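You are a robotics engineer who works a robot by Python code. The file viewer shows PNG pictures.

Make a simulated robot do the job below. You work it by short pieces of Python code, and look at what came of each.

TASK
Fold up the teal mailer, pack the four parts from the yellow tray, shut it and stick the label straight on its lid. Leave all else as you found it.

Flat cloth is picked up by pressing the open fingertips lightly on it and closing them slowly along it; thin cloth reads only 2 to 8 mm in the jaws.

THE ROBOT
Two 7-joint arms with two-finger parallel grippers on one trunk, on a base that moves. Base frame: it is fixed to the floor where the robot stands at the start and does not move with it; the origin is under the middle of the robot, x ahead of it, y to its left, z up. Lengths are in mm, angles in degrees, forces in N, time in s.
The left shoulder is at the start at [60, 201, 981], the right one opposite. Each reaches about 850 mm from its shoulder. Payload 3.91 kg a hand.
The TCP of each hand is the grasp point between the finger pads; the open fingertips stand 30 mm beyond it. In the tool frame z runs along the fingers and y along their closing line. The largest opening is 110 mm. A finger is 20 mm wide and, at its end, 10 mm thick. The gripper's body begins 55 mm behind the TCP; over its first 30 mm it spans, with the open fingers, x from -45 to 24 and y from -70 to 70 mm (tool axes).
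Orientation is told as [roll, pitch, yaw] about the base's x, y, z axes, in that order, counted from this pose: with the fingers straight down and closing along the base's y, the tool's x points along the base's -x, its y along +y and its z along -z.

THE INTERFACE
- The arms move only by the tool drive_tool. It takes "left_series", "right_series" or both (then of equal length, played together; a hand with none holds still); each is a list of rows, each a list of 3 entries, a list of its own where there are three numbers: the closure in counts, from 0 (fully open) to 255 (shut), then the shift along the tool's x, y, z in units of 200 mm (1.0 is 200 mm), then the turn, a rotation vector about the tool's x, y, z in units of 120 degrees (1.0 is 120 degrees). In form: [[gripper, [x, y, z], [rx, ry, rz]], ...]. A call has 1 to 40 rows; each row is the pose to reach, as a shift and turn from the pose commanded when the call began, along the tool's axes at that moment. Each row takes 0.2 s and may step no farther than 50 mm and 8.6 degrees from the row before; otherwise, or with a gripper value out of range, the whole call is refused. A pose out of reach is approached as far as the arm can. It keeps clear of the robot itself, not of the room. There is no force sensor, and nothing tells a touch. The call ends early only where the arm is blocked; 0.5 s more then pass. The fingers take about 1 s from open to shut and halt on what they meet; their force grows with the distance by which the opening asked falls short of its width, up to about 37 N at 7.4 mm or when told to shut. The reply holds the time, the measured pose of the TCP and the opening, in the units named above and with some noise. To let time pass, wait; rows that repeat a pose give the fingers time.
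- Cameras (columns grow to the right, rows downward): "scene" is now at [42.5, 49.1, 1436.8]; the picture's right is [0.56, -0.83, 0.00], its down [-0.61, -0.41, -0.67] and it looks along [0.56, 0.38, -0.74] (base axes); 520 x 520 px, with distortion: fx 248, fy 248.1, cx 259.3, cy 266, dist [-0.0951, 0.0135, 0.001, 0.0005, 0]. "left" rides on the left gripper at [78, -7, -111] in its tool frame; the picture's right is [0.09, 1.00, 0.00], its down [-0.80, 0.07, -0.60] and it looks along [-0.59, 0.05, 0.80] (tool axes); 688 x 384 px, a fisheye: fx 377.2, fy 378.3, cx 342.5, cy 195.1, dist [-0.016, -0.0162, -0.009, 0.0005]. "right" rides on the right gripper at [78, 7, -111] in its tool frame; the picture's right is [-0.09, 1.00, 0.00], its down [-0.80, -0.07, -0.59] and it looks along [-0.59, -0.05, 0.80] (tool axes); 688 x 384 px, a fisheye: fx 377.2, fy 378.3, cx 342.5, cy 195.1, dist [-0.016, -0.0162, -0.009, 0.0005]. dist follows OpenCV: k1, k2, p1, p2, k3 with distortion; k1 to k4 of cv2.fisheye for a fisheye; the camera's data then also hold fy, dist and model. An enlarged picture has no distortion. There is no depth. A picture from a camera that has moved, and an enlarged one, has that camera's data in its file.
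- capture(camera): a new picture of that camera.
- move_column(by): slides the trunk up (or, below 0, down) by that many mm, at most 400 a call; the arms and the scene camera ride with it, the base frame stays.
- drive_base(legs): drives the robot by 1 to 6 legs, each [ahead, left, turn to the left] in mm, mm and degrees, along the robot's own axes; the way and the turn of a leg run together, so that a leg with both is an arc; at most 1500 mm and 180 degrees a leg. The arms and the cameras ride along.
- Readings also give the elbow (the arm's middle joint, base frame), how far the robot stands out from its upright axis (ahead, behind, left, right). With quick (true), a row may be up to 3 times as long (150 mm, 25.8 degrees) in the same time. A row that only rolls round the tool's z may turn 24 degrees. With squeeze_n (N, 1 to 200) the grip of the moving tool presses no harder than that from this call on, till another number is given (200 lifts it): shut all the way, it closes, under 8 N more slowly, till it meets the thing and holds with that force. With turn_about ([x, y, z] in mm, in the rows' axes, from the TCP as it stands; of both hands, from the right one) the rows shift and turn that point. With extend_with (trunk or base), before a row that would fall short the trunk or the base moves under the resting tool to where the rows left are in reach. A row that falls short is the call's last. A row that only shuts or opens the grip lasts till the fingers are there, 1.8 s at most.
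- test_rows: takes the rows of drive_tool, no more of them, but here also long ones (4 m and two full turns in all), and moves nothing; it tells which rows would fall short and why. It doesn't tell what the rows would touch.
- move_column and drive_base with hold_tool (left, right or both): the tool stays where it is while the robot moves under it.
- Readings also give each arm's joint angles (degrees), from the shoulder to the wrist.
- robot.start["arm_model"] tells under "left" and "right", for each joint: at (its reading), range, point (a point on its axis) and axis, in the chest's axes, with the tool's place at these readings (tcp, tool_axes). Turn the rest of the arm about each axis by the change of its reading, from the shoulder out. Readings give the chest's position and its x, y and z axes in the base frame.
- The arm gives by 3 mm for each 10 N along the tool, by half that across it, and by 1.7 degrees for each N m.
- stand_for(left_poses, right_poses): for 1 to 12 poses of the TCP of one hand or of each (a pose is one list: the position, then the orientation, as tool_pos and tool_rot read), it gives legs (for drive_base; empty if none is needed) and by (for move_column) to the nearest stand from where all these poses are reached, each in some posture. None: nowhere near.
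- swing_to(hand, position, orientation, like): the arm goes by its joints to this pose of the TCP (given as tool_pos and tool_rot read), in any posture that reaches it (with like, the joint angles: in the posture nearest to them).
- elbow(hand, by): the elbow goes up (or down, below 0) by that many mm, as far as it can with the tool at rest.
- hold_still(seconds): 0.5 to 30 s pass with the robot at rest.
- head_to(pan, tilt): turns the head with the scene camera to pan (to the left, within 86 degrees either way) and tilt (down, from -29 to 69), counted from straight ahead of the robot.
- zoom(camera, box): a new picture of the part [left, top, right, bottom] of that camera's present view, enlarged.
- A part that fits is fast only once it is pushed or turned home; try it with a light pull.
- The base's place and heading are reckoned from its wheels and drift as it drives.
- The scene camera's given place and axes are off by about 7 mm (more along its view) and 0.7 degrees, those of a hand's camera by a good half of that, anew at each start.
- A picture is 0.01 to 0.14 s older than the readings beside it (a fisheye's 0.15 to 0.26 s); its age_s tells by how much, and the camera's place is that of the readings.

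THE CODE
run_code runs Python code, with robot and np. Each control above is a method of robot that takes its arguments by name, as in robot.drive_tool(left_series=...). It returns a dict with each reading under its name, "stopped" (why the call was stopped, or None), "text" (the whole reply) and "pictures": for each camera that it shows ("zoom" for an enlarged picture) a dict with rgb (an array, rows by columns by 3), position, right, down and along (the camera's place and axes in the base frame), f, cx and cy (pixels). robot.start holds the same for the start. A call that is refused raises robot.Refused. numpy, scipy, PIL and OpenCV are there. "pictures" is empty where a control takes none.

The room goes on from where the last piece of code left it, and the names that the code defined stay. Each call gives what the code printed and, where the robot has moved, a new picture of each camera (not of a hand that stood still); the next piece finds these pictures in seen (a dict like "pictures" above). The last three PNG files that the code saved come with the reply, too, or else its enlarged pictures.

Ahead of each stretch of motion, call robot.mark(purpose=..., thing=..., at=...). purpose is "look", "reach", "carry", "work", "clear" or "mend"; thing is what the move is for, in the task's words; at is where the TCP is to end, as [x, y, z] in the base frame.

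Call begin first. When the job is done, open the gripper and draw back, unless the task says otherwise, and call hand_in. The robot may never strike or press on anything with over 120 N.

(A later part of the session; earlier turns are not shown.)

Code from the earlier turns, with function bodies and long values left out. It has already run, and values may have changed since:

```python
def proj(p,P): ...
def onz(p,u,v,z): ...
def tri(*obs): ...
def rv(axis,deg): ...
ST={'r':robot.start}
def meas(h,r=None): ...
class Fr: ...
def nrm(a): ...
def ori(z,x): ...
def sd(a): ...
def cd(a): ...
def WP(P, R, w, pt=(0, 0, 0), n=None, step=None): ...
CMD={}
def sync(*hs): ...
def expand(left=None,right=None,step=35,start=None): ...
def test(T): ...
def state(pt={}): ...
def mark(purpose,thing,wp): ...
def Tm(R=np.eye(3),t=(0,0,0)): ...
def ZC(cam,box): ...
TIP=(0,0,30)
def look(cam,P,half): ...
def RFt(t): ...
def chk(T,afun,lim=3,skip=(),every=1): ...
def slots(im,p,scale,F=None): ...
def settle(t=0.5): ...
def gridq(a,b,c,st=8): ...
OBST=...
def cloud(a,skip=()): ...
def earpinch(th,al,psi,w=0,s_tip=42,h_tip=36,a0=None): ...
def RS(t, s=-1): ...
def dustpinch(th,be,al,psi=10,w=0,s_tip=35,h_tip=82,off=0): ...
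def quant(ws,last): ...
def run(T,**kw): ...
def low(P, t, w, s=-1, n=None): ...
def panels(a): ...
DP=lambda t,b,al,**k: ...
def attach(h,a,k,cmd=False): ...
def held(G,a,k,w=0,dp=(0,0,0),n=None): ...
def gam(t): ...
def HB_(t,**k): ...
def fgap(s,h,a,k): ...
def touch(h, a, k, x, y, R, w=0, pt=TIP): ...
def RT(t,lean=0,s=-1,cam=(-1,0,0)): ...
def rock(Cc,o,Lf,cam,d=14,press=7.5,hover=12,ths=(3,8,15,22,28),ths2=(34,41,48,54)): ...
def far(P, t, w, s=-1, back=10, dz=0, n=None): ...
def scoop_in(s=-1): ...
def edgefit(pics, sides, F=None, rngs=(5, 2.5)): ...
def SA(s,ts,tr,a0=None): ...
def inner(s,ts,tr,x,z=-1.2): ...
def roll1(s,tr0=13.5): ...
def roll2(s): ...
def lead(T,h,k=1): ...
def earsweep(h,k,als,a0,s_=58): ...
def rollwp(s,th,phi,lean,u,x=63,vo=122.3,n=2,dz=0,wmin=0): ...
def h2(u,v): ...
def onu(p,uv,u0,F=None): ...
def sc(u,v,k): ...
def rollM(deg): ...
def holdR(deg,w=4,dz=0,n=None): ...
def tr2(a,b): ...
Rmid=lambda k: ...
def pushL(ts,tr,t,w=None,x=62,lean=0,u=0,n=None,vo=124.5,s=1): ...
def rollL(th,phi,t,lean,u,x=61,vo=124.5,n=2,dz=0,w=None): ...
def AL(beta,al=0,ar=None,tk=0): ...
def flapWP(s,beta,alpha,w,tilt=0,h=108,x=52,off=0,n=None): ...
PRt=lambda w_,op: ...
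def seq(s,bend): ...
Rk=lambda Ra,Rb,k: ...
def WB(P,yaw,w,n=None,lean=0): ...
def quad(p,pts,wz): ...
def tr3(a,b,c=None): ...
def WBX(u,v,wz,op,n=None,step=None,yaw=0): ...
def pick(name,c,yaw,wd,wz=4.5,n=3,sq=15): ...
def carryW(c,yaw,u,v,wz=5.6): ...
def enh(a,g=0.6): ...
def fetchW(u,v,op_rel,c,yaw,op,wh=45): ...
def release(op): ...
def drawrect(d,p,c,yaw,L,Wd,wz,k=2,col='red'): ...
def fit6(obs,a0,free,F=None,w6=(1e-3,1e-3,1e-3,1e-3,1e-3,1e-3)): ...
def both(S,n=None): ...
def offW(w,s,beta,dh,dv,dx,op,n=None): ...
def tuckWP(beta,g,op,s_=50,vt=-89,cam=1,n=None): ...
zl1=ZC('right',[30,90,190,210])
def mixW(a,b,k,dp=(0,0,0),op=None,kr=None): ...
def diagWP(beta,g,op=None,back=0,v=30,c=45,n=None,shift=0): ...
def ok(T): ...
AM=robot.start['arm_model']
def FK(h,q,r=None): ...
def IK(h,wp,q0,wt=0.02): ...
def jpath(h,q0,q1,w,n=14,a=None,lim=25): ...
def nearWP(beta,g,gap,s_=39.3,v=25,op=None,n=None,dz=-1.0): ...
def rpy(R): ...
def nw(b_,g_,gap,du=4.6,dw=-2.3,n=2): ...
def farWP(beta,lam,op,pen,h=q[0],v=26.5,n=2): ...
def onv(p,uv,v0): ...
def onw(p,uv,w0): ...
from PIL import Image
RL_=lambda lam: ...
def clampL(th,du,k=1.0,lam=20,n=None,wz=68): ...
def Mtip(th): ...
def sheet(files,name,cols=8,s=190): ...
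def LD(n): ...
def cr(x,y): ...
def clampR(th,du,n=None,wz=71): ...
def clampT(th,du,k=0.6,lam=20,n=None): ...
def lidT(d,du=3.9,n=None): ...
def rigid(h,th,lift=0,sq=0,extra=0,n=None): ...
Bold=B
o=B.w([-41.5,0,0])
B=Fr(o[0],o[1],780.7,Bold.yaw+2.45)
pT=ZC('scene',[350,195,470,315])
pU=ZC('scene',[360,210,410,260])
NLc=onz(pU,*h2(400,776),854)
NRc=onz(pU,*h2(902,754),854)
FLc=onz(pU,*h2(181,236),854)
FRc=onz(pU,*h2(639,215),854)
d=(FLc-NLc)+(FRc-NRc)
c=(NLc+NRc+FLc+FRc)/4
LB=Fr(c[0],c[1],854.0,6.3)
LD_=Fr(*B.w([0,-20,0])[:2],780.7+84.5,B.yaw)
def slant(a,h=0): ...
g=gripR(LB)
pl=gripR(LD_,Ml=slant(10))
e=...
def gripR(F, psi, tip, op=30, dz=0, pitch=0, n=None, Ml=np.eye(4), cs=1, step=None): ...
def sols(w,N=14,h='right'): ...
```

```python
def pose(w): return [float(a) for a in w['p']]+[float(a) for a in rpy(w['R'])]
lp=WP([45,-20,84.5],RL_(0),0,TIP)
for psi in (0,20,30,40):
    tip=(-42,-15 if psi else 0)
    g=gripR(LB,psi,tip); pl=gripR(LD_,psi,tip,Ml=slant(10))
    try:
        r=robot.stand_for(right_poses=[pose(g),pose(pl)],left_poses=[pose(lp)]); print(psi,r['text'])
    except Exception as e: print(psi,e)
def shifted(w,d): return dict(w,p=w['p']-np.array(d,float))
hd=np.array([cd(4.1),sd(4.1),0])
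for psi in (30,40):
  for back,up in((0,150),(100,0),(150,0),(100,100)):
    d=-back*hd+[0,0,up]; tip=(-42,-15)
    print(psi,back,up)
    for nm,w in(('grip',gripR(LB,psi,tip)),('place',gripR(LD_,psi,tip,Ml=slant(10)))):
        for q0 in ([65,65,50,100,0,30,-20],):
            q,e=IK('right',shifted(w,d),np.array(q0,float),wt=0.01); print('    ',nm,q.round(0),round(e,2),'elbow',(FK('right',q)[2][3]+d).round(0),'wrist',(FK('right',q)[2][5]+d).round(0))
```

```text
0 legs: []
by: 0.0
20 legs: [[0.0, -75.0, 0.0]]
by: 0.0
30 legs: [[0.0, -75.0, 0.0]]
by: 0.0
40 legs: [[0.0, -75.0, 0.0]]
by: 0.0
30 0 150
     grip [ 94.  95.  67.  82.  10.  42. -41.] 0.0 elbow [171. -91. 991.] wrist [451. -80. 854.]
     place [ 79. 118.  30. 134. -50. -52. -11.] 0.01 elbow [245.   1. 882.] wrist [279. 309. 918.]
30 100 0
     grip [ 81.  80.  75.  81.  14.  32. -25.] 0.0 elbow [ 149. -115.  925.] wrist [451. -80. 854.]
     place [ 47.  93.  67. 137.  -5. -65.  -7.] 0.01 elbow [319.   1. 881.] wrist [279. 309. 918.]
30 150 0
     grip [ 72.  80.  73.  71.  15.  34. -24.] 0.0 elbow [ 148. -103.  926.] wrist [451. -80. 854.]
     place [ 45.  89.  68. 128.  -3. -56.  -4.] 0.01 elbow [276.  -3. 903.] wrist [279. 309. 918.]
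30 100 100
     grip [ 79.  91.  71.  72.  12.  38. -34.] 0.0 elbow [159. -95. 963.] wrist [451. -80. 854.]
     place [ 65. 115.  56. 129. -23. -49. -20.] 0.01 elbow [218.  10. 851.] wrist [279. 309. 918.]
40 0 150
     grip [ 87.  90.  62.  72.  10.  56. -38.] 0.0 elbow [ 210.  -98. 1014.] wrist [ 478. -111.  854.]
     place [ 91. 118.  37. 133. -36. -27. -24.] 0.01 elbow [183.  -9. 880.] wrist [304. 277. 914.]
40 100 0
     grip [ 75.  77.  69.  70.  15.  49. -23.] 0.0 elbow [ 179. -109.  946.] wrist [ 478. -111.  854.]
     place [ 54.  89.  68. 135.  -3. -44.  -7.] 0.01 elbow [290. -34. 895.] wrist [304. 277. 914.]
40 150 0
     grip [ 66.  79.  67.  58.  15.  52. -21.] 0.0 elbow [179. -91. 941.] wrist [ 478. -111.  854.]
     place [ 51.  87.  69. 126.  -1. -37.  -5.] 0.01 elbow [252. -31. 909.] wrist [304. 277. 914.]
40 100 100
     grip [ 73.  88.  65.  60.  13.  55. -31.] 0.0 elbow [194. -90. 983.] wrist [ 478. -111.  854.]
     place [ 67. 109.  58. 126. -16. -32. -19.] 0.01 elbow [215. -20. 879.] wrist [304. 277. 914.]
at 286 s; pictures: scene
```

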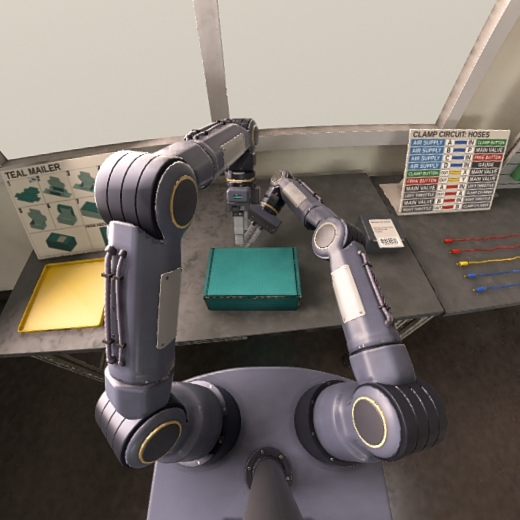

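```python
wl1=WP([-40,10,102],RL_(0),30,TIP,n=6); wl2=WP([-40,10,77],RL_(0),30,TIP,n=5)
Rm=RT(45,0,-1)
wr1=WP([135,-15,120],Rk(B.R.T@CMD['right']['R'],Rm,0.55),18,TIP,n=6); wr2=WP([120,-150,175],Rm,30,TIP,n=5)
T=expand([wl1,wl2],[wr1,wr2])
chk(T,AL(1.2,89,None,90),lim=4)
if ok(T):
    mark('work','teal mailer lid',T['left'][-1]); run(T); settle(); state()
    pA2=look('scene',[-84,-105,80],16); pB2=look('scene',[-84,110,80],16)
    im=Image.new('RGB',(1040,520)); im.paste(Image.fromarray(enh(pB2['rgb'])),(0,0)); im.paste(Image.fromarray(enh(pA2['rgb'])),(520,0)); im.save('a.png')
    p=look('left',[-40,60,84],200); Image.fromarray(enh(p['rgb'])).save('b.png'); pL7=p
```

```text
left 8 [('f+', 'lid', 1.5), ('f-', 'lid', 0.6)]
left 9 [('f+', 'lid', -3.5), ('f-', 'lid', -4.3)]
left 10 [('f+', 'lid', -5.0), ('f-', 'lid', -5.0)]
hand gap (15.6, 'body', 'cam')
test: 11 rows; every row is in reach
t 289.0 stopped None chest z 982.1
  left pt [-40.1   9.3  80.8] err [-0.2 -0.7  3.8] rot err [-0.1 -0.1 -0.1] w 29.7 q [-55.  33. -31. 111.  -2.  49. -62.]
  right pt [ 119.  -150.2  174.6] err [-0.9 -0.2 -0.4] rot err [-0.   0.   0.1] w 30.6 q [17. 35. 22. 79. 14. 67. -4.]
at 289 s; pictures: scene, right, left, a.png, b.png
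```

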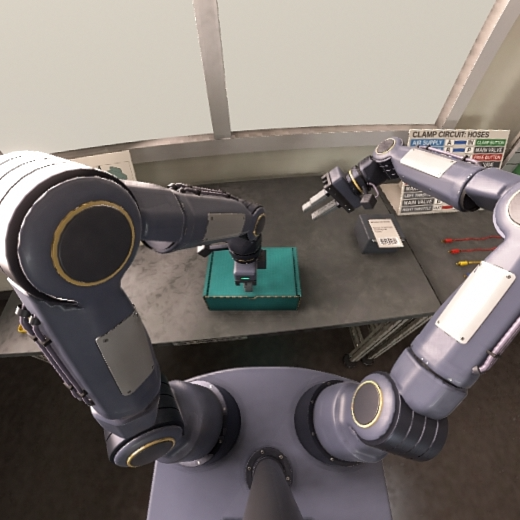

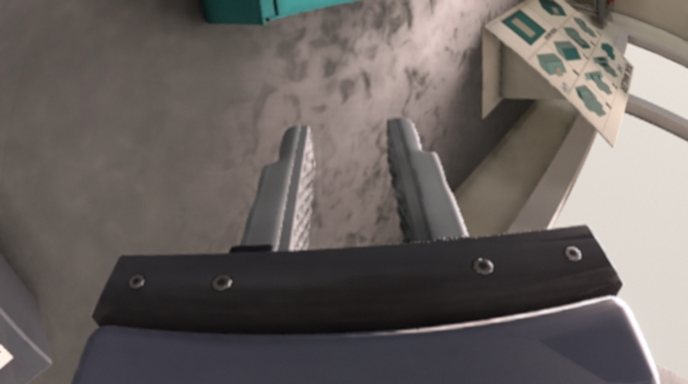

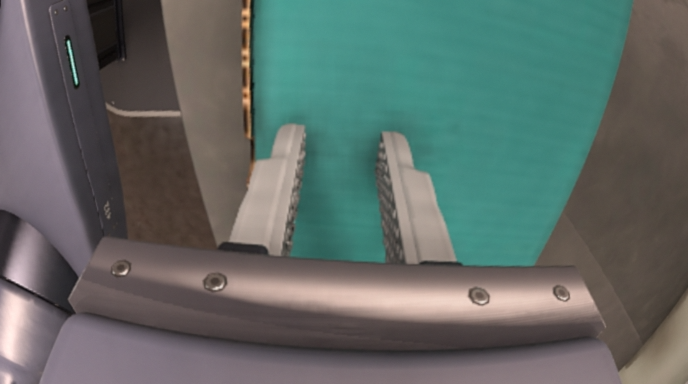

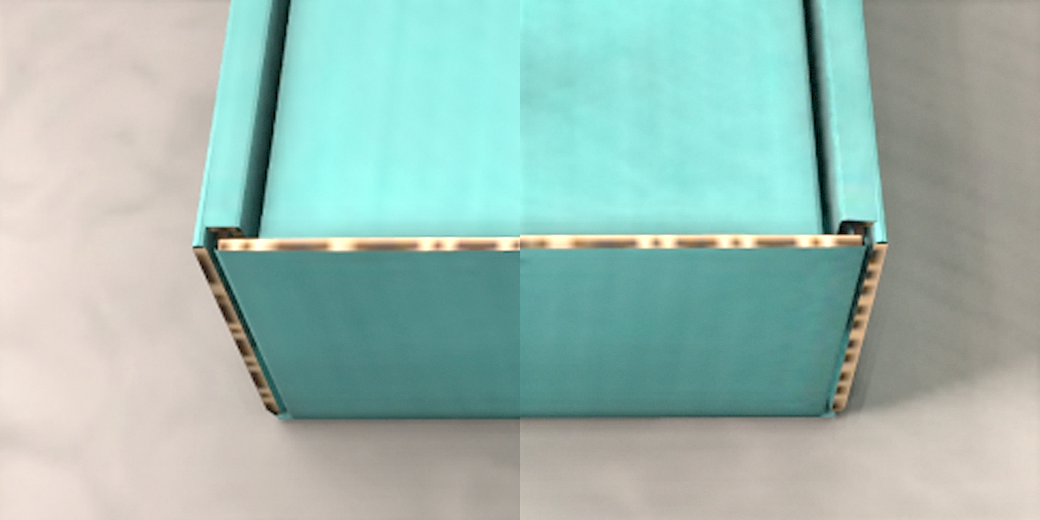

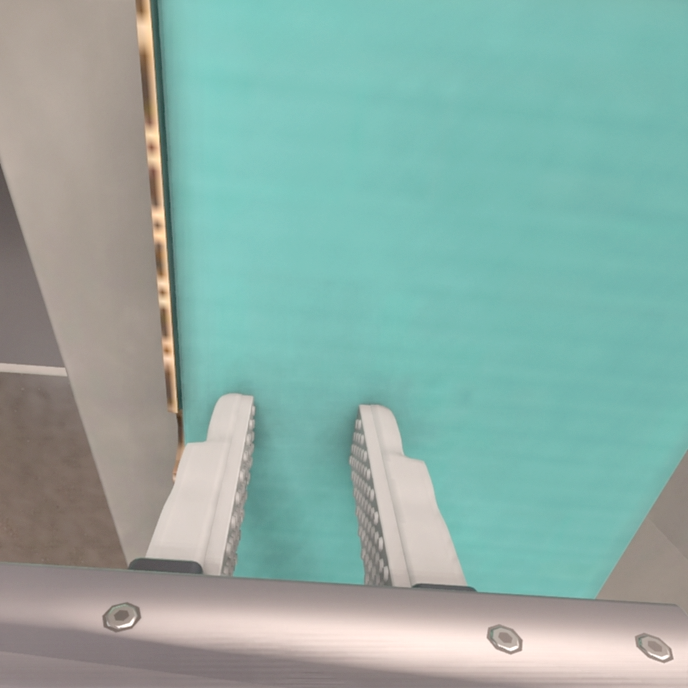

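```python
tip=(-42,-15)
lp=WP([45,-20,84.5],RL_(0),0,TIP)
for psi in (30,35):
  for back,right in((100,0),(130,0),(80,60),(0,120)):
    d=-back*hd-right*np.array([-sd(4.1),cd(4.1),0])
    g=gripR(LB,psi,tip,pitch=2); pl=gripR(LD_,psi,tip,Ml=slant(10),pitch=2); pl2=gripR(LD_,psi,(-72,-32),Ml=slant(10),pitch=2)
    r=robot.stand_for(right_poses=[pose(shifted(w,d)) for w in(g,pl,pl2)],left_poses=[pose(shifted(lp,d))]); 
    q,e=IK('right',shifted(pl2,d),np.array([65,75,60,120,0,-30,-10.]),wt=0.01)
    q2,e2=IK('left',shifted(lp,d),np.array(ST['r']['left_joint angles']),wt=0.01)
    print(psi,back,right,r['text'].replace('\n',' '),q.round(0),round(e,1),q2.round(0))
```

```text
30 100 0 legs: [[0.0, -75.0, 0.0]] by: 100.0 [ 48.  88.  67. 143.  -2. -68.  -4.] 0.0 [-36.  57. -26.  65.   3.  69. -72.]
30 130 0 legs: [[0.0, -150.0, 0.0], [0.0, 0.0, -15.0]] by: 0.0 [ 48.  86.  68. 138.  -0. -62.  -4.] 0.0 [-33.  61. -25.  55.   3.  73. -73.]
30 80 60 legs: [] by: 0.0 [ 33.  97.  65. 141.  -4. -83.  -5.] 0.0 [-34.  49. -28.  76.   2.  64. -77.]
30 0 120 legs: [] by: 0.0 [  12.  113.   65.  142.  -14. -109.  -11.] 0.0 [-38.  35. -32.  98.  -2.  54. -79.]
35 100 0 legs: [[0.0, -75.0, 0.0]] by: 100.0 [ 53.  86.  67. 142.  -1. -57.  -4.] 0.0 [-36.  57. -26.  65.   3.  69. -72.]
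35 130 0 legs: [[75.0, -75.0, 0.0], [0.0, 0.0, -15.0]] by: 100.0 [ 52.  84.  68. 137.   0. -52.  -4.] 0.0 [-33.  61. -25.  55.   3.  73. -73.]
35 80 60 legs: [] by: 0.0 [ 38.  94.  65. 141.  -3. -73.  -5.] 0.0 [-34.  49. -28.  76.   2.  64. -77.]
35 0 120 legs: [] by: 0.0 [  18.  111.   63.  144.  -12. -100.  -10.] 0.0 [-38.  35. -32.  98.  -2.  54. -79.]
at 289 s; pictures: scene
```

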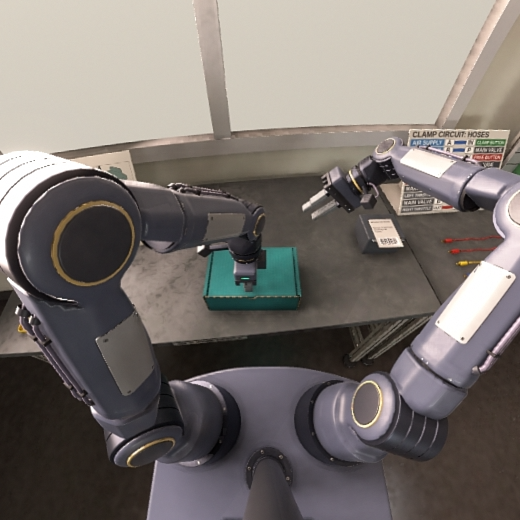

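```python
psi=35
g=gripR(LB,psi,tip,pitch=2); g0=gripR(LB,psi,(-42-35*cd(psi),-15-35*sd(psi)),pitch=2); pl=gripR(LD_,psi,tip,Ml=slant(10),pitch=2); pl2=gripR(LD_,psi,(-72,-36),Ml=slant(10),pitch=2)
for back,right in((130,0),(110,80),(140,80),(110,110),(80,90)):
    d=-back*hd-right*np.array([-sd(4.1),cd(4.1),0]); o=[]
    for w in(g0,g,pl,pl2):
        r=robot.stand_for(right_poses=[pose(shifted(w,d))]); o.append(r['text'].replace('\n',' '))
    r=robot.stand_for(left_poses=[pose(shifted(lp,d))]); o.append(r['text'].replace('\n',' '))
    print(back,right,o)
    for w in (g0,g,pl,pl2):
        q,e=IK('right',shifted(w,d),np.array([55,70,50,110,0,-10,-10.]),wt=0.01); print('     ',q.round(0),round(e,1),(FK('right',q)[2][3]+d).round(0))
```

```text
130 0 ['legs: [] by: -100.0', 'legs: [] by: -100.0', 'legs: [] by: 0.0', 'legs: [] by: 0.0', 'legs: [[75.0, 0.0, 0.0]] by: 100.0']
      [ 77.  77.  73.  71.  10.  43. -19.] 0.0 [ 135. -115.  940.]
      [ 73.  79.  72.  69.  10.  41. -19.] 0.0 [ 160. -106.  935.]
      [ 46.  82.  66. 130.  -1. -50.   1.] 0.0 [288. -19. 941.]
      [ 51.  80.  66. 137.  -2. -51.   1.] 0.0 [265. -42. 945.]
110 80 ['legs: [] by: 0.0', 'legs: [] by: 0.0', 'legs: [] by: 0.0', 'legs: [] by: 0.0', 'legs: [] by: 100.0']
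      [ 81.  80.  76.  89.   6.  28. -20.] 0.0 [ 141. -196.  921.]
      [ 76.  82.  76.  87.   6.  25. -19.] 0.0 [ 170. -187.  916.]
      [ 30.  89.  64. 128.  -1. -65.   2.] 0.0 [368. -10. 927.]
      [ 33.  89.  64. 135.  -2. -69.   1.] 0.0 [359. -28. 926.]
140 80 ['legs: [] by: 0.0', 'legs: [] by: 0.0', 'legs: [] by: 0.0', 'legs: [] by: 0.0', 'legs: [[0.0, 0.0, -15.0]] by: 0.0']
      [ 76.  81.  75.  83.   7.  29. -19.] 0.0 [ 139. -190.  922.]
      [ 71.  82.  75.  80.   7.  27. -19.] 0.0 [ 168. -178.  918.]
      [ 30.  88.  65. 123.  -0. -59.   2.] 0.0 [338. -16. 935.]
      [ 34.  87.  65. 130.  -0. -63.   2.] 0.0 [328. -36. 936.]
110 110 ['legs: [] by: 0.0', 'legs: [] by: 0.0', 'legs: [] by: 100.0', 'legs: [] by: 0.0', 'legs: [] by: 100.0']
      [ 80.  82.  76.  94.   5.  23. -19.] 0.0 [ 147. -223.  912.]
      [ 75.  83.  76.  91.   4.  20. -19.] 0.0 [ 178. -213.  907.]
      [ 24.  92.  64. 125.  -1. -68.   2.] 0.0 [383.  -6. 925.]
      [ 27.  91.  64. 132.  -1. -72.   1.] 0.0 [378. -21. 923.]
80 90 ['legs: [] by: 0.0', 'legs: [] by: 0.0', 'legs: [] by: 0.0', 'legs: [] by: 0.0', 'legs: [] by: 0.0']
      [ 86.  81.  77.  96.   5.  26. -20.] 0.0 [ 144. -209.  918.]
      [ 80.  82.  76.  94.   4.  22. -19.] 0.0 [ 174. -201.  912.]
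      [ 27.  92.  64. 131.  -3. -72.   1.] 0.0 [405.   1. 915.]
      [ 30.  92.  63. 138.  -3. -77.   0.] 0.0 [398. -12. 911.]
at 289 s; pictures: scene
```

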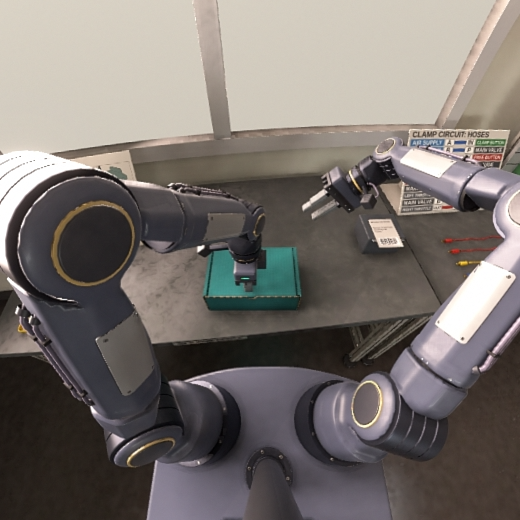

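```python
wh=WP([15,55,165],RL_(5),12,TIP,n=3)
T=expand([WP([-38,12,100],RL_(0),28,TIP,n=2),wh])
if ok(T):
    mark('clear','teal mailer lid',T['left'][-1]); run(T)
    g0=gripR(LB,35,(-42-35*cd(35),-15-35*sd(35)),pitch=2,op=24)
    mark('reach','label',g0)
    ST['r']=robot.drive_base(legs=[[-100,-80,0]],hold_tool='left'); print(ST['r']['text'])
    state()
```

```text
test: 5 rows; every row is in reach
clock: 293.6
left_tool_pos: [517.1, 530.9, 977.2]
left_tool_rot: [5.0, -0.1, -86.4]
left_width: 11.9
left_joint angles: [-34.5, 33.7, -33.8, 81.6, -2.5, 66.1, -84.5]
left_elbow: [201.1, 539.2, 1282.2]
right_tool_pos: [546.4, 224.7, 976.2]
right_tool_rot: [45.0, 0.0, 3.9]
right_width: 30.6
right_joint angles: [17.4, 35.1, 21.9, 79.3, 13.6, 67.5, -4.2]
right_elbow: [273.8, -5.6, 1218.2]
trunk travel left (down, up): [-426.0, 164.0]
robot x, y, heading: [0.2, 326.4, 4.2]
stands out: [581.0, 287.0, 297.0, 424.0]
chest position: [3.4, 325.9, 981.7]
chest axes: [[0.9974, 0.0714, -0.0022], [-0.0714, 0.9974, 0.0005], [0.0022, -0.0003, 1.0]]
head pan, tilt: [0.1, 55.0]
t 293.6 stopped None chest z 981.7
  left pt [ 14.1  53.5 166.6] err [-0.9 -1.4  1.6] rot err [-0.1  0.  -0.2] w 11.9 q [-34.  34. -34.  82.  -2.  66. -84.]
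  right pt [  20.5 -232.7  174.3] err [-99.5 -82.7  -0.7] rot err [-0.   0.   0.1] w 30.6 q [17. 35. 22. 79. 14. 68. -4.]
at 294 s; pictures: scene, right, left
```

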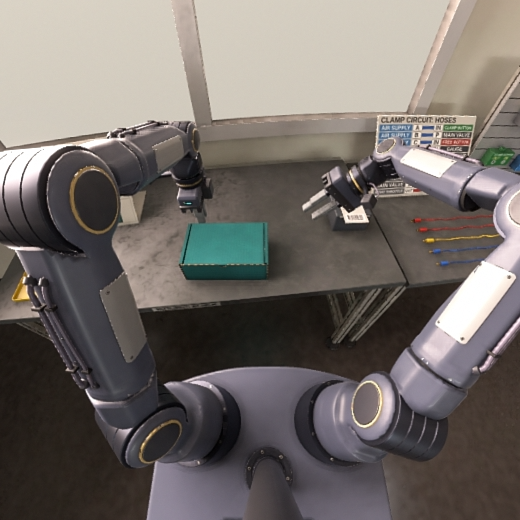

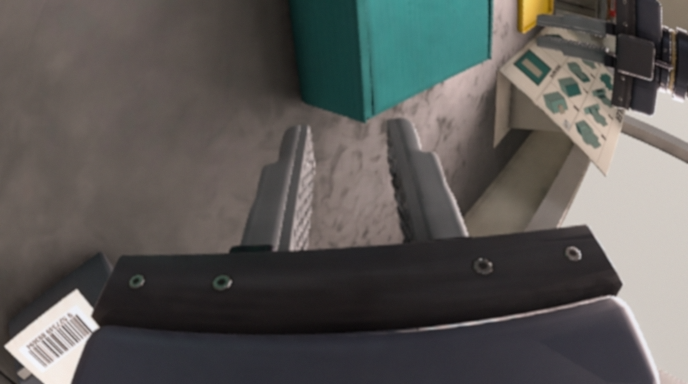

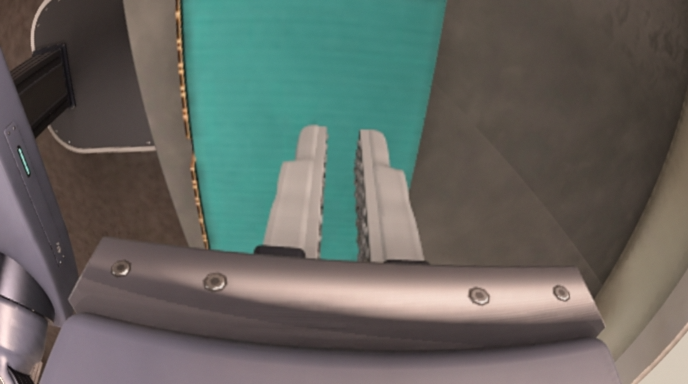

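```python
sync('right','left'); CMD['right']['w']=30.; CMD['left']['w']=12.
def lookW(cam,Pw,half): return look(cam,B.l(Pw),half)
pU2=lookW('scene',LB.w([-45,0,0]),22); Image.fromarray(pU2['rgb']).resize((1040,1040),Image.LANCZOS).save('a.png')
pV=ZC('right',[0,270,114,384]); Image.fromarray(pV['rgb']).save('b.png')
pW=look('scene',[0,0,70],52); Image.fromarray(enh(pW['rgb'])).resize((1040,1040),Image.LANCZOS).save('c.png')
for P in(NLc,NRc): print(proj(pU2,P)*2+.5,proj(pV,P))
for P in([80.5,123.7,84],[80.5,-123.7,84],[-80.5,123.7,83],[-80.5,-123.7,83]): print(proj(pW,B.w(P))*2+.5)
```

```text
[[273.7 624.1]] [[560.5 154.8]]
[[816.4 600.4]] [[137.3 399.2]]
[[155.5 304.6]]
[[934.2 298.1]]
[[ 58.1 721.5]]
[[940.7 717.1]]
at 294 s; pictures: a.png, b.png, c.png
```

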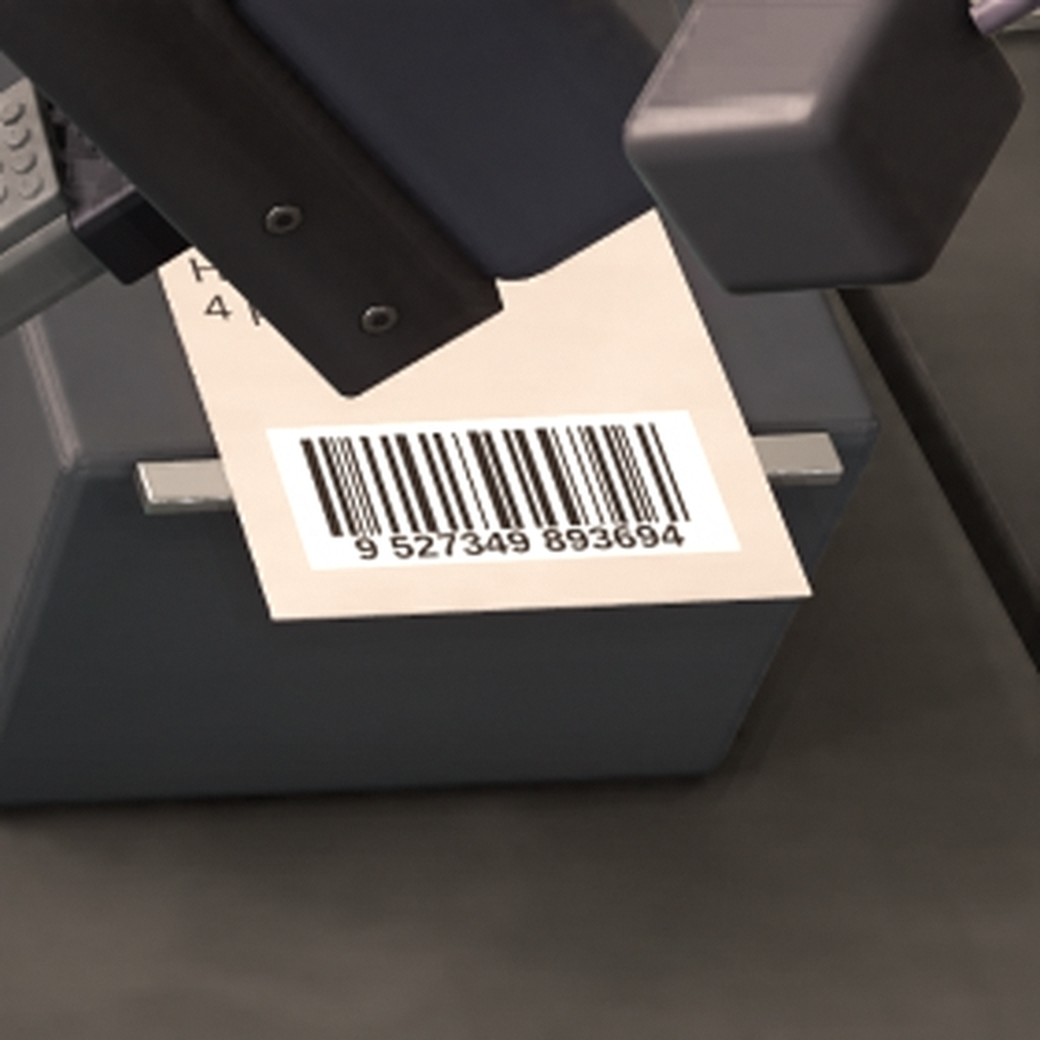

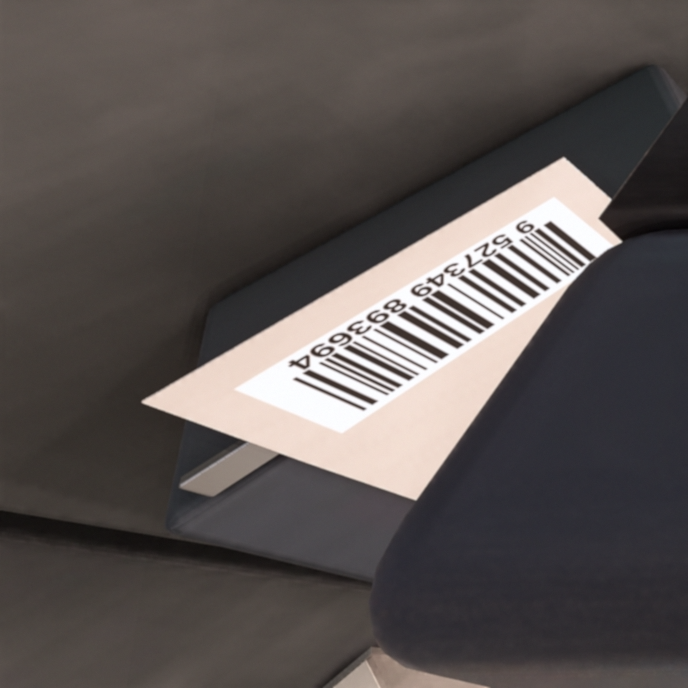

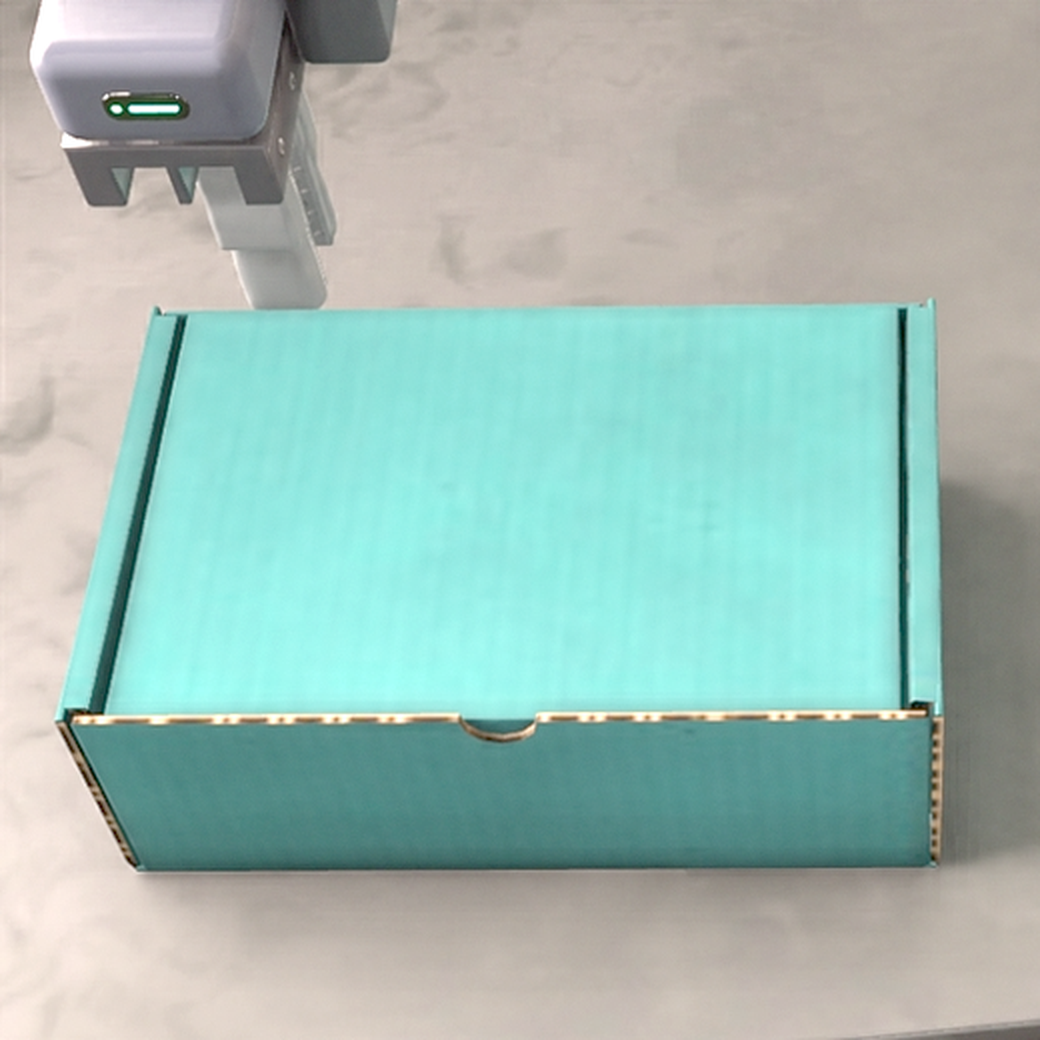

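```python
NL2=tri((pU2,*h2(272,619)),(pV,564,156)); NR2=tri((pU2,*h2(812,596)),(pV,141,403)); print(NL2,NR2,LB.l(NL2[0]),LB.l(NR2[0]))
print(LB.l(onz(pU2,*h2(841,466),852.5)),LB.l(onz(pV,178,488,852)),LB.l(onz(pU2,*h2(147,502),852.5)))
PSI=35; TP=(-42.5,-14)
def back(d): return (TP[0]-d*cd(PSI),TP[1]-d*sd(PSI))
g0=gripR(LB,PSI,back(35),pitch=2,op=24,n=3)
c=CMD['right']; t=np.array(TIP,float)
via=dict(p=None,R=Rk(c['R'],g0['R'],0.8),w=24,pt=t,n=8,step=None); via['p']=LB.w([-98,-8,42])-via['R']@t
T=expand(None,[via,g0])
chk(T,AL(-1,89,None,90),lim=14)
test(T)
q=np.array(ST['r']['right_joint angles'],float)
for s in T['right']:
    q,e=IK('right',s,q,wt=0.05); print(q.round(0),round(e,1),FK('right',q)[2][3].round(0),FK('right',q)[2][5].round(0))
print(list(OBST))
```

```text
(array([618.7, 111.1, 854.9]), [0.06112428057438539, 0.06112428057424494]) (array([628.9,  34.3, 853.4]), [0.31404364035364846, 0.3140436403537572]) [-57.5  38.9   0.9] [-55.8 -38.6  -0.6]
[-29.6 -50.4  -1.5] [-29.9 -51.8  -2. ] [-31.3  50.   -1.5]
right 10 [('f+', 'label', 12.7), ('f-', 'label', 13.9), ('body', 'table', 11.9)]
test: 11 rows; every row is in reach
[23. 34. 23. 83. 18. 63. -9.] 0.0 [ 261.  -26. 1219.] [ 541.   45. 1102.]
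[ 30.  33.  24.  86.  24.  59. -15.] 0.0 [ 250.  -44. 1215.] [ 526.   13. 1081.]
[ 36.  33.  26.  89.  30.  56. -20.] 0.0 [ 241.  -60. 1209.] [ 510.  -16. 1058.]
[ 42.  34.  28.  91.  35.  54. -26.] 0.0 [ 232.  -77. 1200.] [ 495.  -43. 1035.]
[ 48.  36.  30.  93.  41.  52. -32.] 0.0 [ 224.  -94. 1189.] [ 479.  -66. 1012.]
[ 53.  38.  32.  94.  47.  51. -38.] 0.0 [ 217. -110. 1175.] [465. -87. 987.]
[ 58.  40.  34.  95.  52.  50. -43.] 0.0 [ 209. -127. 1159.] [ 451. -105.  963.]
[ 63.  43.  36.  95.  57.  50. -48.] 0.0 [ 202. -143. 1140.] [ 438. -120.  938.]
[ 65.  48.  37.  94.  61.  49. -53.] 0.0 [ 204. -154. 1118.] [ 437. -120.  913.]
[ 66.  52.  38.  93.  64.  48. -57.] 0.0 [ 206. -163. 1093.] [ 436. -120.  887.]
[ 67.  56.  40.  92.  68.  47. -61.] 0.0 [ 208. -171. 1068.] [ 437. -118.  862.]
['disp', 'label', 'sheet', 'tray']
at 294 s; pictures: scene
```

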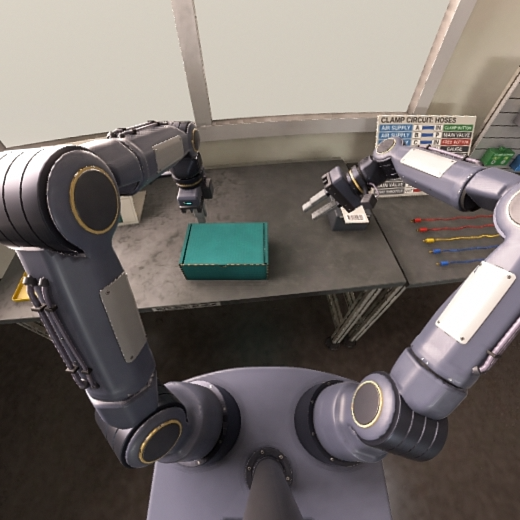

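```python
TP=(-40,-14)
g0=gripR(LB,PSI,back(40),pitch=2,op=24,n=3)
T=expand(None,[via,g0])
if ok(T):
    mark('reach','label',gripR(LB,PSI,TP,pitch=2)); run(T); state()
    p,R=meas('right'); print('tip in label frame',LB.l(p+R@t))
    pV=lookW('right',LB.w([-57,-15,0]),110); Image.fromarray(enh(pV['rgb'],0.8)).save('b.png')
    pU3=lookW('scene',LB.w([-45,0,0]),30); Image.fromarray(pU3['rgb']).resize((1040,1040),Image.LANCZOS).save('a.png')
```

```text
test: 11 rows; every row is in reach
t 296.8 stopped None chest z 981.7
  left pt [ 11.4  53.3 196.6] err [-0.1 -0.3  0.1] rot err [0.2 0.1 0.1] w 11.9 q [-34.  34. -34.  82.  -2.  66. -84.]
  right pt [  72.6 -447.7   74.4] err [-0.7  0.8  1.3] rot err [ 0.   0.3 -0.1] w 24.5 q [ 67.  56.  40.  92.  68.  47. -60.]
tip in label frame [-73.4 -36.2   1.1]
at 297 s; pictures: scene, right, b.png, a.png
```

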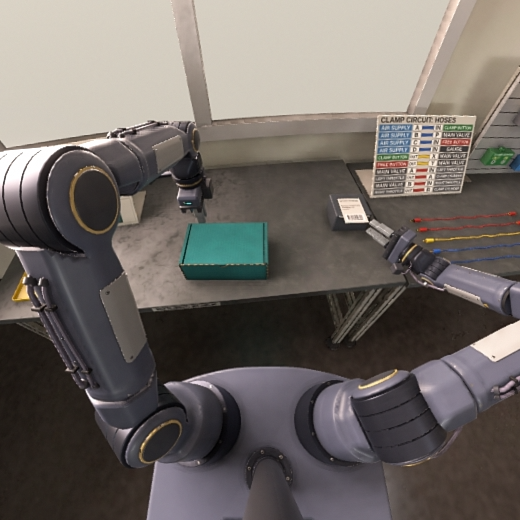

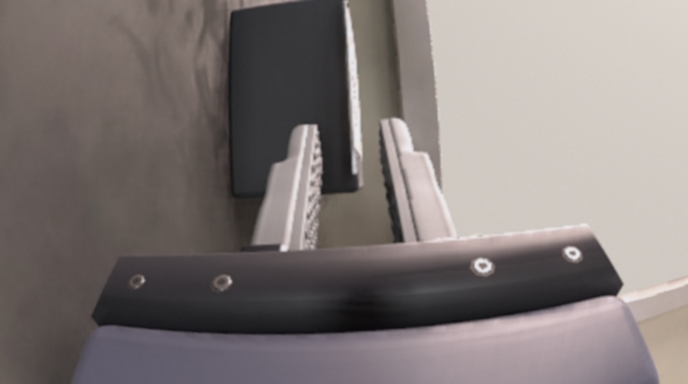

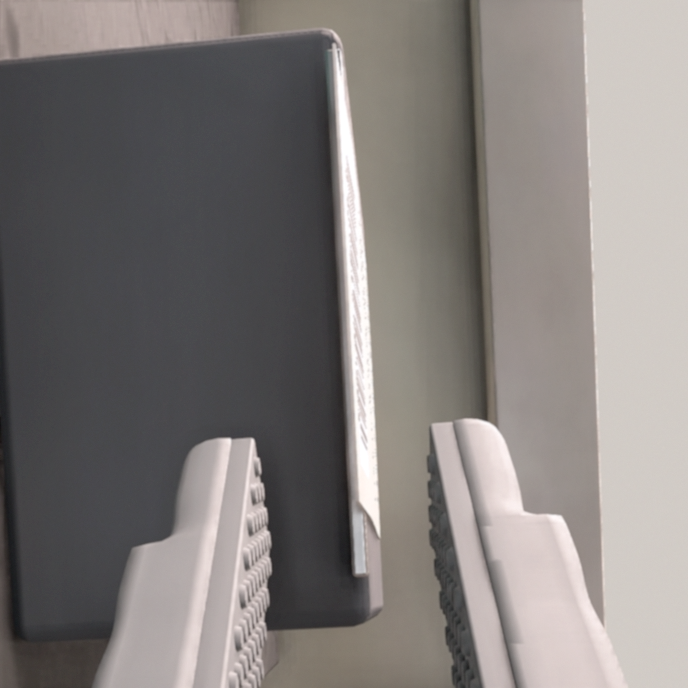

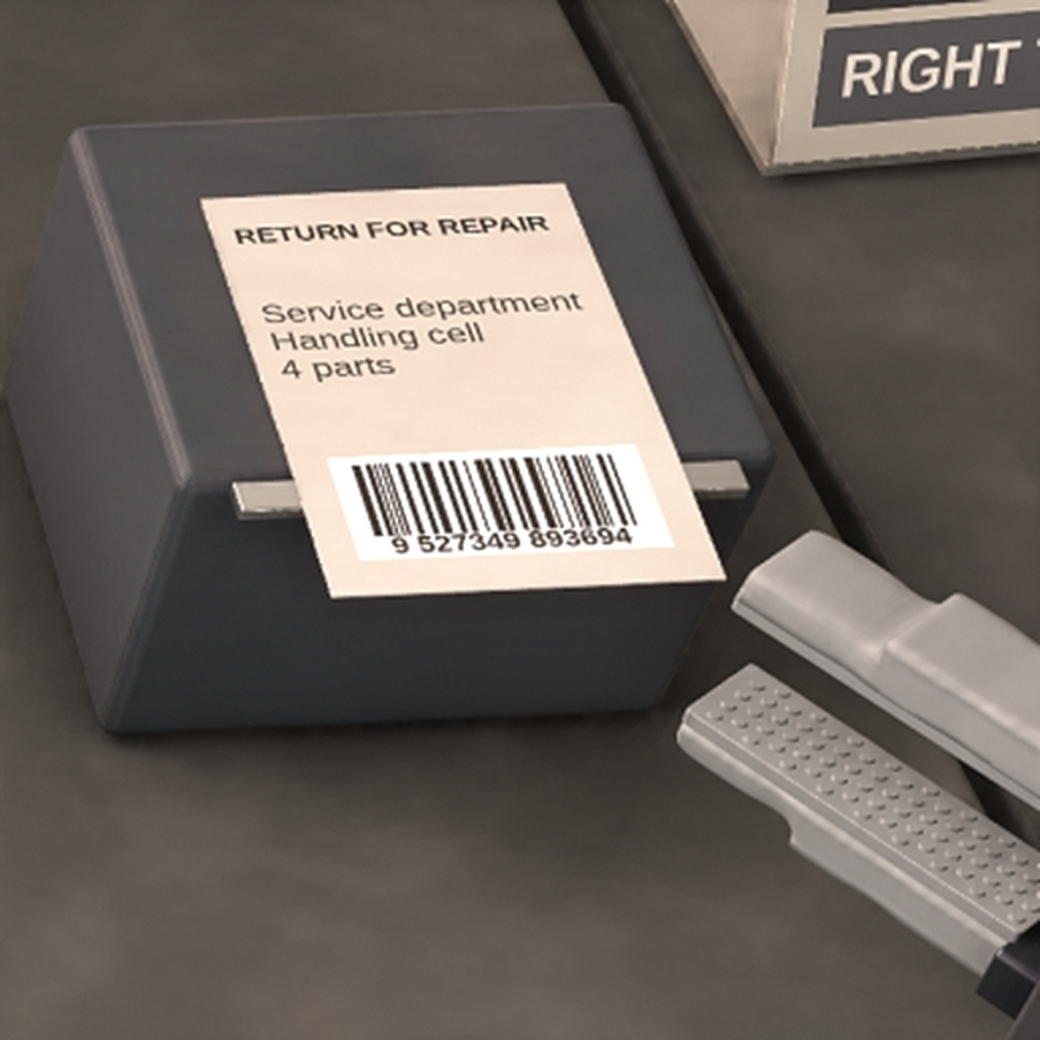

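```python
X,res=tri((pU3,*h2(726,579)),(pV,357,501)); print('near right',LB.l(X),res)
Qc=[onz(pU3,*h2(*uv),X[2]) for uv in[(331,598),(726,579),(200,199),(565,183)]]; print([LB.l(a) for a in Qc])
# fingertip check: where the two pad corners are seen against where they are read
p,R=meas('right'); print(proj(pV,p+R@[10,-12.2,30]),proj(pV,p+R@[10,12.2,30]),proj(pU3,p+R@[10,-12.2,30])*2+.5,proj(pU3,p+R@[-10,-12.2,30])*2+.5)
dz=float(np.clip(LB.l(X)[2]-1.0,-1,2)); print(dz)
g1=gripR(LB,PSI,TP,pitch=2,op=16,dz=dz,n=4); g2=dict(g1,w=0,n=1)
T=expand(None,[g1,g2])
if ok(T):
    mark('reach','label',g1); run(T); state()
    p,R=meas('right'); print('tip in label frame',LB.l(p+R@t))
    pV=lookW('right',LB.w([-47,-15,0]),110); Image.fromarray(enh(pV['rgb'],0.8)).save('b.png')
    pU4=lookW('scene',LB.w([-25,0,0]),30); Image.fromarray(pU4['rgb']).resize((1040,1040),Image.LANCZOS).save('a.png')
```

```text
near right [-56.8 -37.8   1. ] [0.5248990331835856, 0.5248990331835477]
[array([-58. ,  39.1,   1. ]), array([-57.2, -37.2,   1. ]), array([57.5, 39. ,  1. ]), array([ 57.9, -37.4,   1. ])]
[[262.9 423.2]] [[428.9 410.5]] [[691.5 709.7]] [[759.  662.9]]
0.0020307707303572897
test: 5 rows; every row is in reach
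t 298.7 stopped None chest z 981.6
  left pt [ 11.5  53.2 196.5] err [ 0.1 -0.4  0. ] rot err [0. 0. 0.] w 11.9 q [-34.  34. -34.  82.  -2.  66. -84.]
  right pt [ 105.2 -423.3   72.3] err [ 0.3  0.7 -0.9] rot err [0.2 0.3 0. ] w 2.9 q [ 63.  59.  41.  90.  70.  43. -61.]
tip in label frame [-39.7 -13.3  -1. ]
at 299 s; pictures: scene, right, b.png, a.png
```

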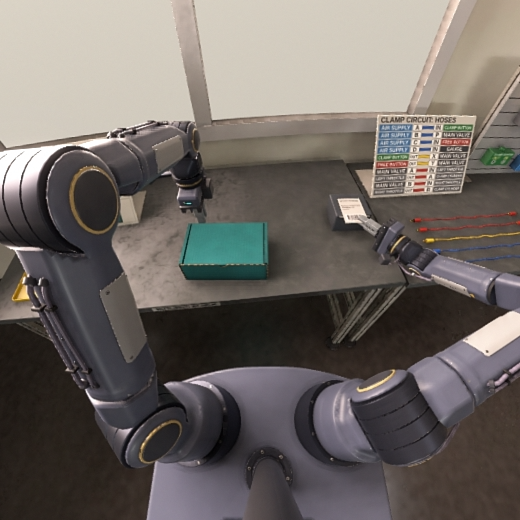

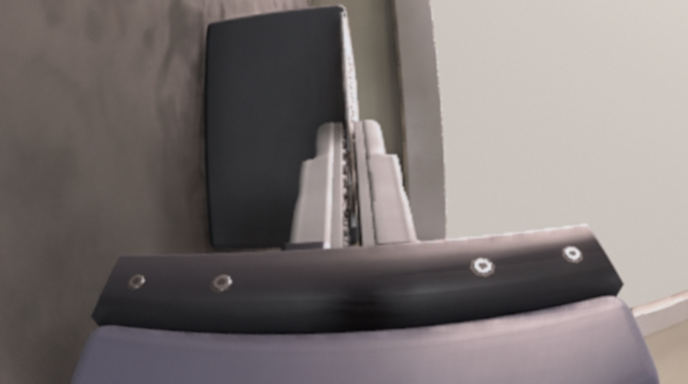

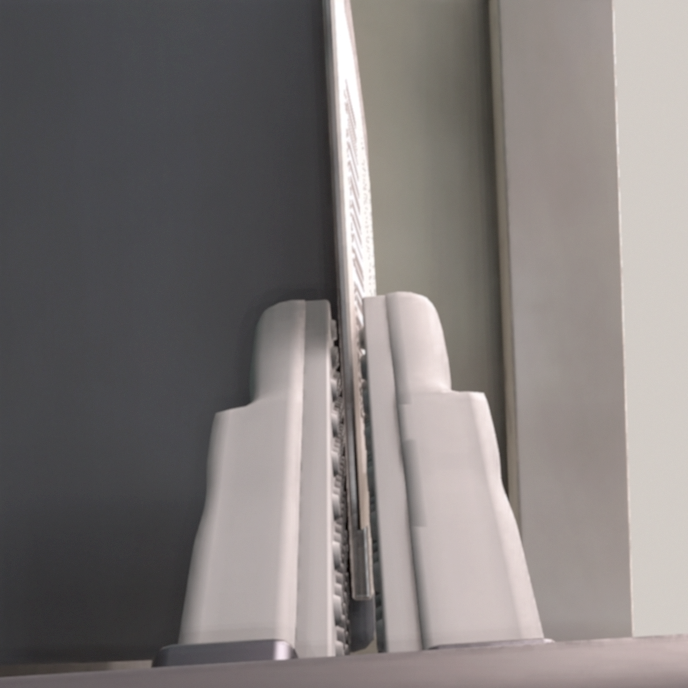

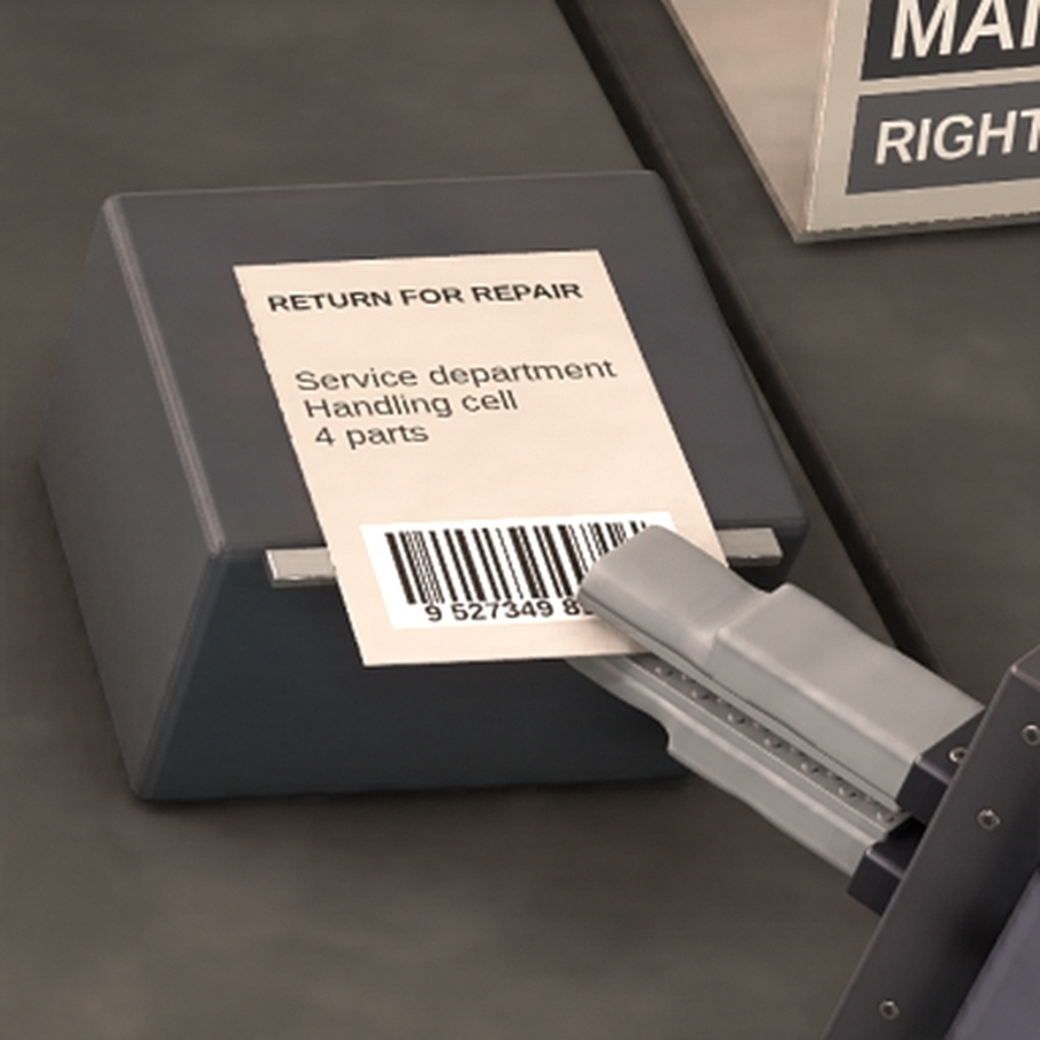

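```python
def labW(F,a,h=0,du=0,dv=0,n=None,op=0,tp=None,step=None,dzz=0):
    return gripR(F,PSI,tp or TP,pitch=2,op=op,dz=dzz,n=n,Ml=Tm(t=(du,dv,0))@slant(a,h),step=step)
T=expand(None,[labW(LB,1.5,0.3,n=2),labW(LB,9,1.5,n=3),labW(LB,10,28,du=-14,n=3)])
if ok(T):
    mark('carry','label',T['right'][-1]); run(T); settle(); state()
    p,R=meas('right'); print('tip in label frame',LB.l(p+R@t))
    pV=lookW('right',LB.w([-17,0,35]),170); Image.fromarray(enh(pV['rgb'],0.8)).save('b.png')
    pU5=lookW('scene',LB.w([-25,0,25]),32); Image.fromarray(pU5['rgb']).resize((1040,1040),Image.LANCZOS).save('a.png')
```

```text
test: 8 rows; every row is in reach
t 301.3 stopped None chest z 981.2
  left pt [ 12.3  53.  195.5] err [ 0.9 -0.6 -1. ] rot err [0. 0. 0.] w 11.9 q [-35.  34. -34.  82.  -3.  66. -84.]
  right pt [  94.3 -422.9  112.4] err [ 1.9  1.9 -4.6] rot err [-0.7  2.3 -0.3] w 4.8 q [ 59.  44.  37.  95.  67.  38. -42.]
tip in label frame [-50.6 -12.4  39.1]
at 301 s; pictures: scene, right, b.png, a.png
```

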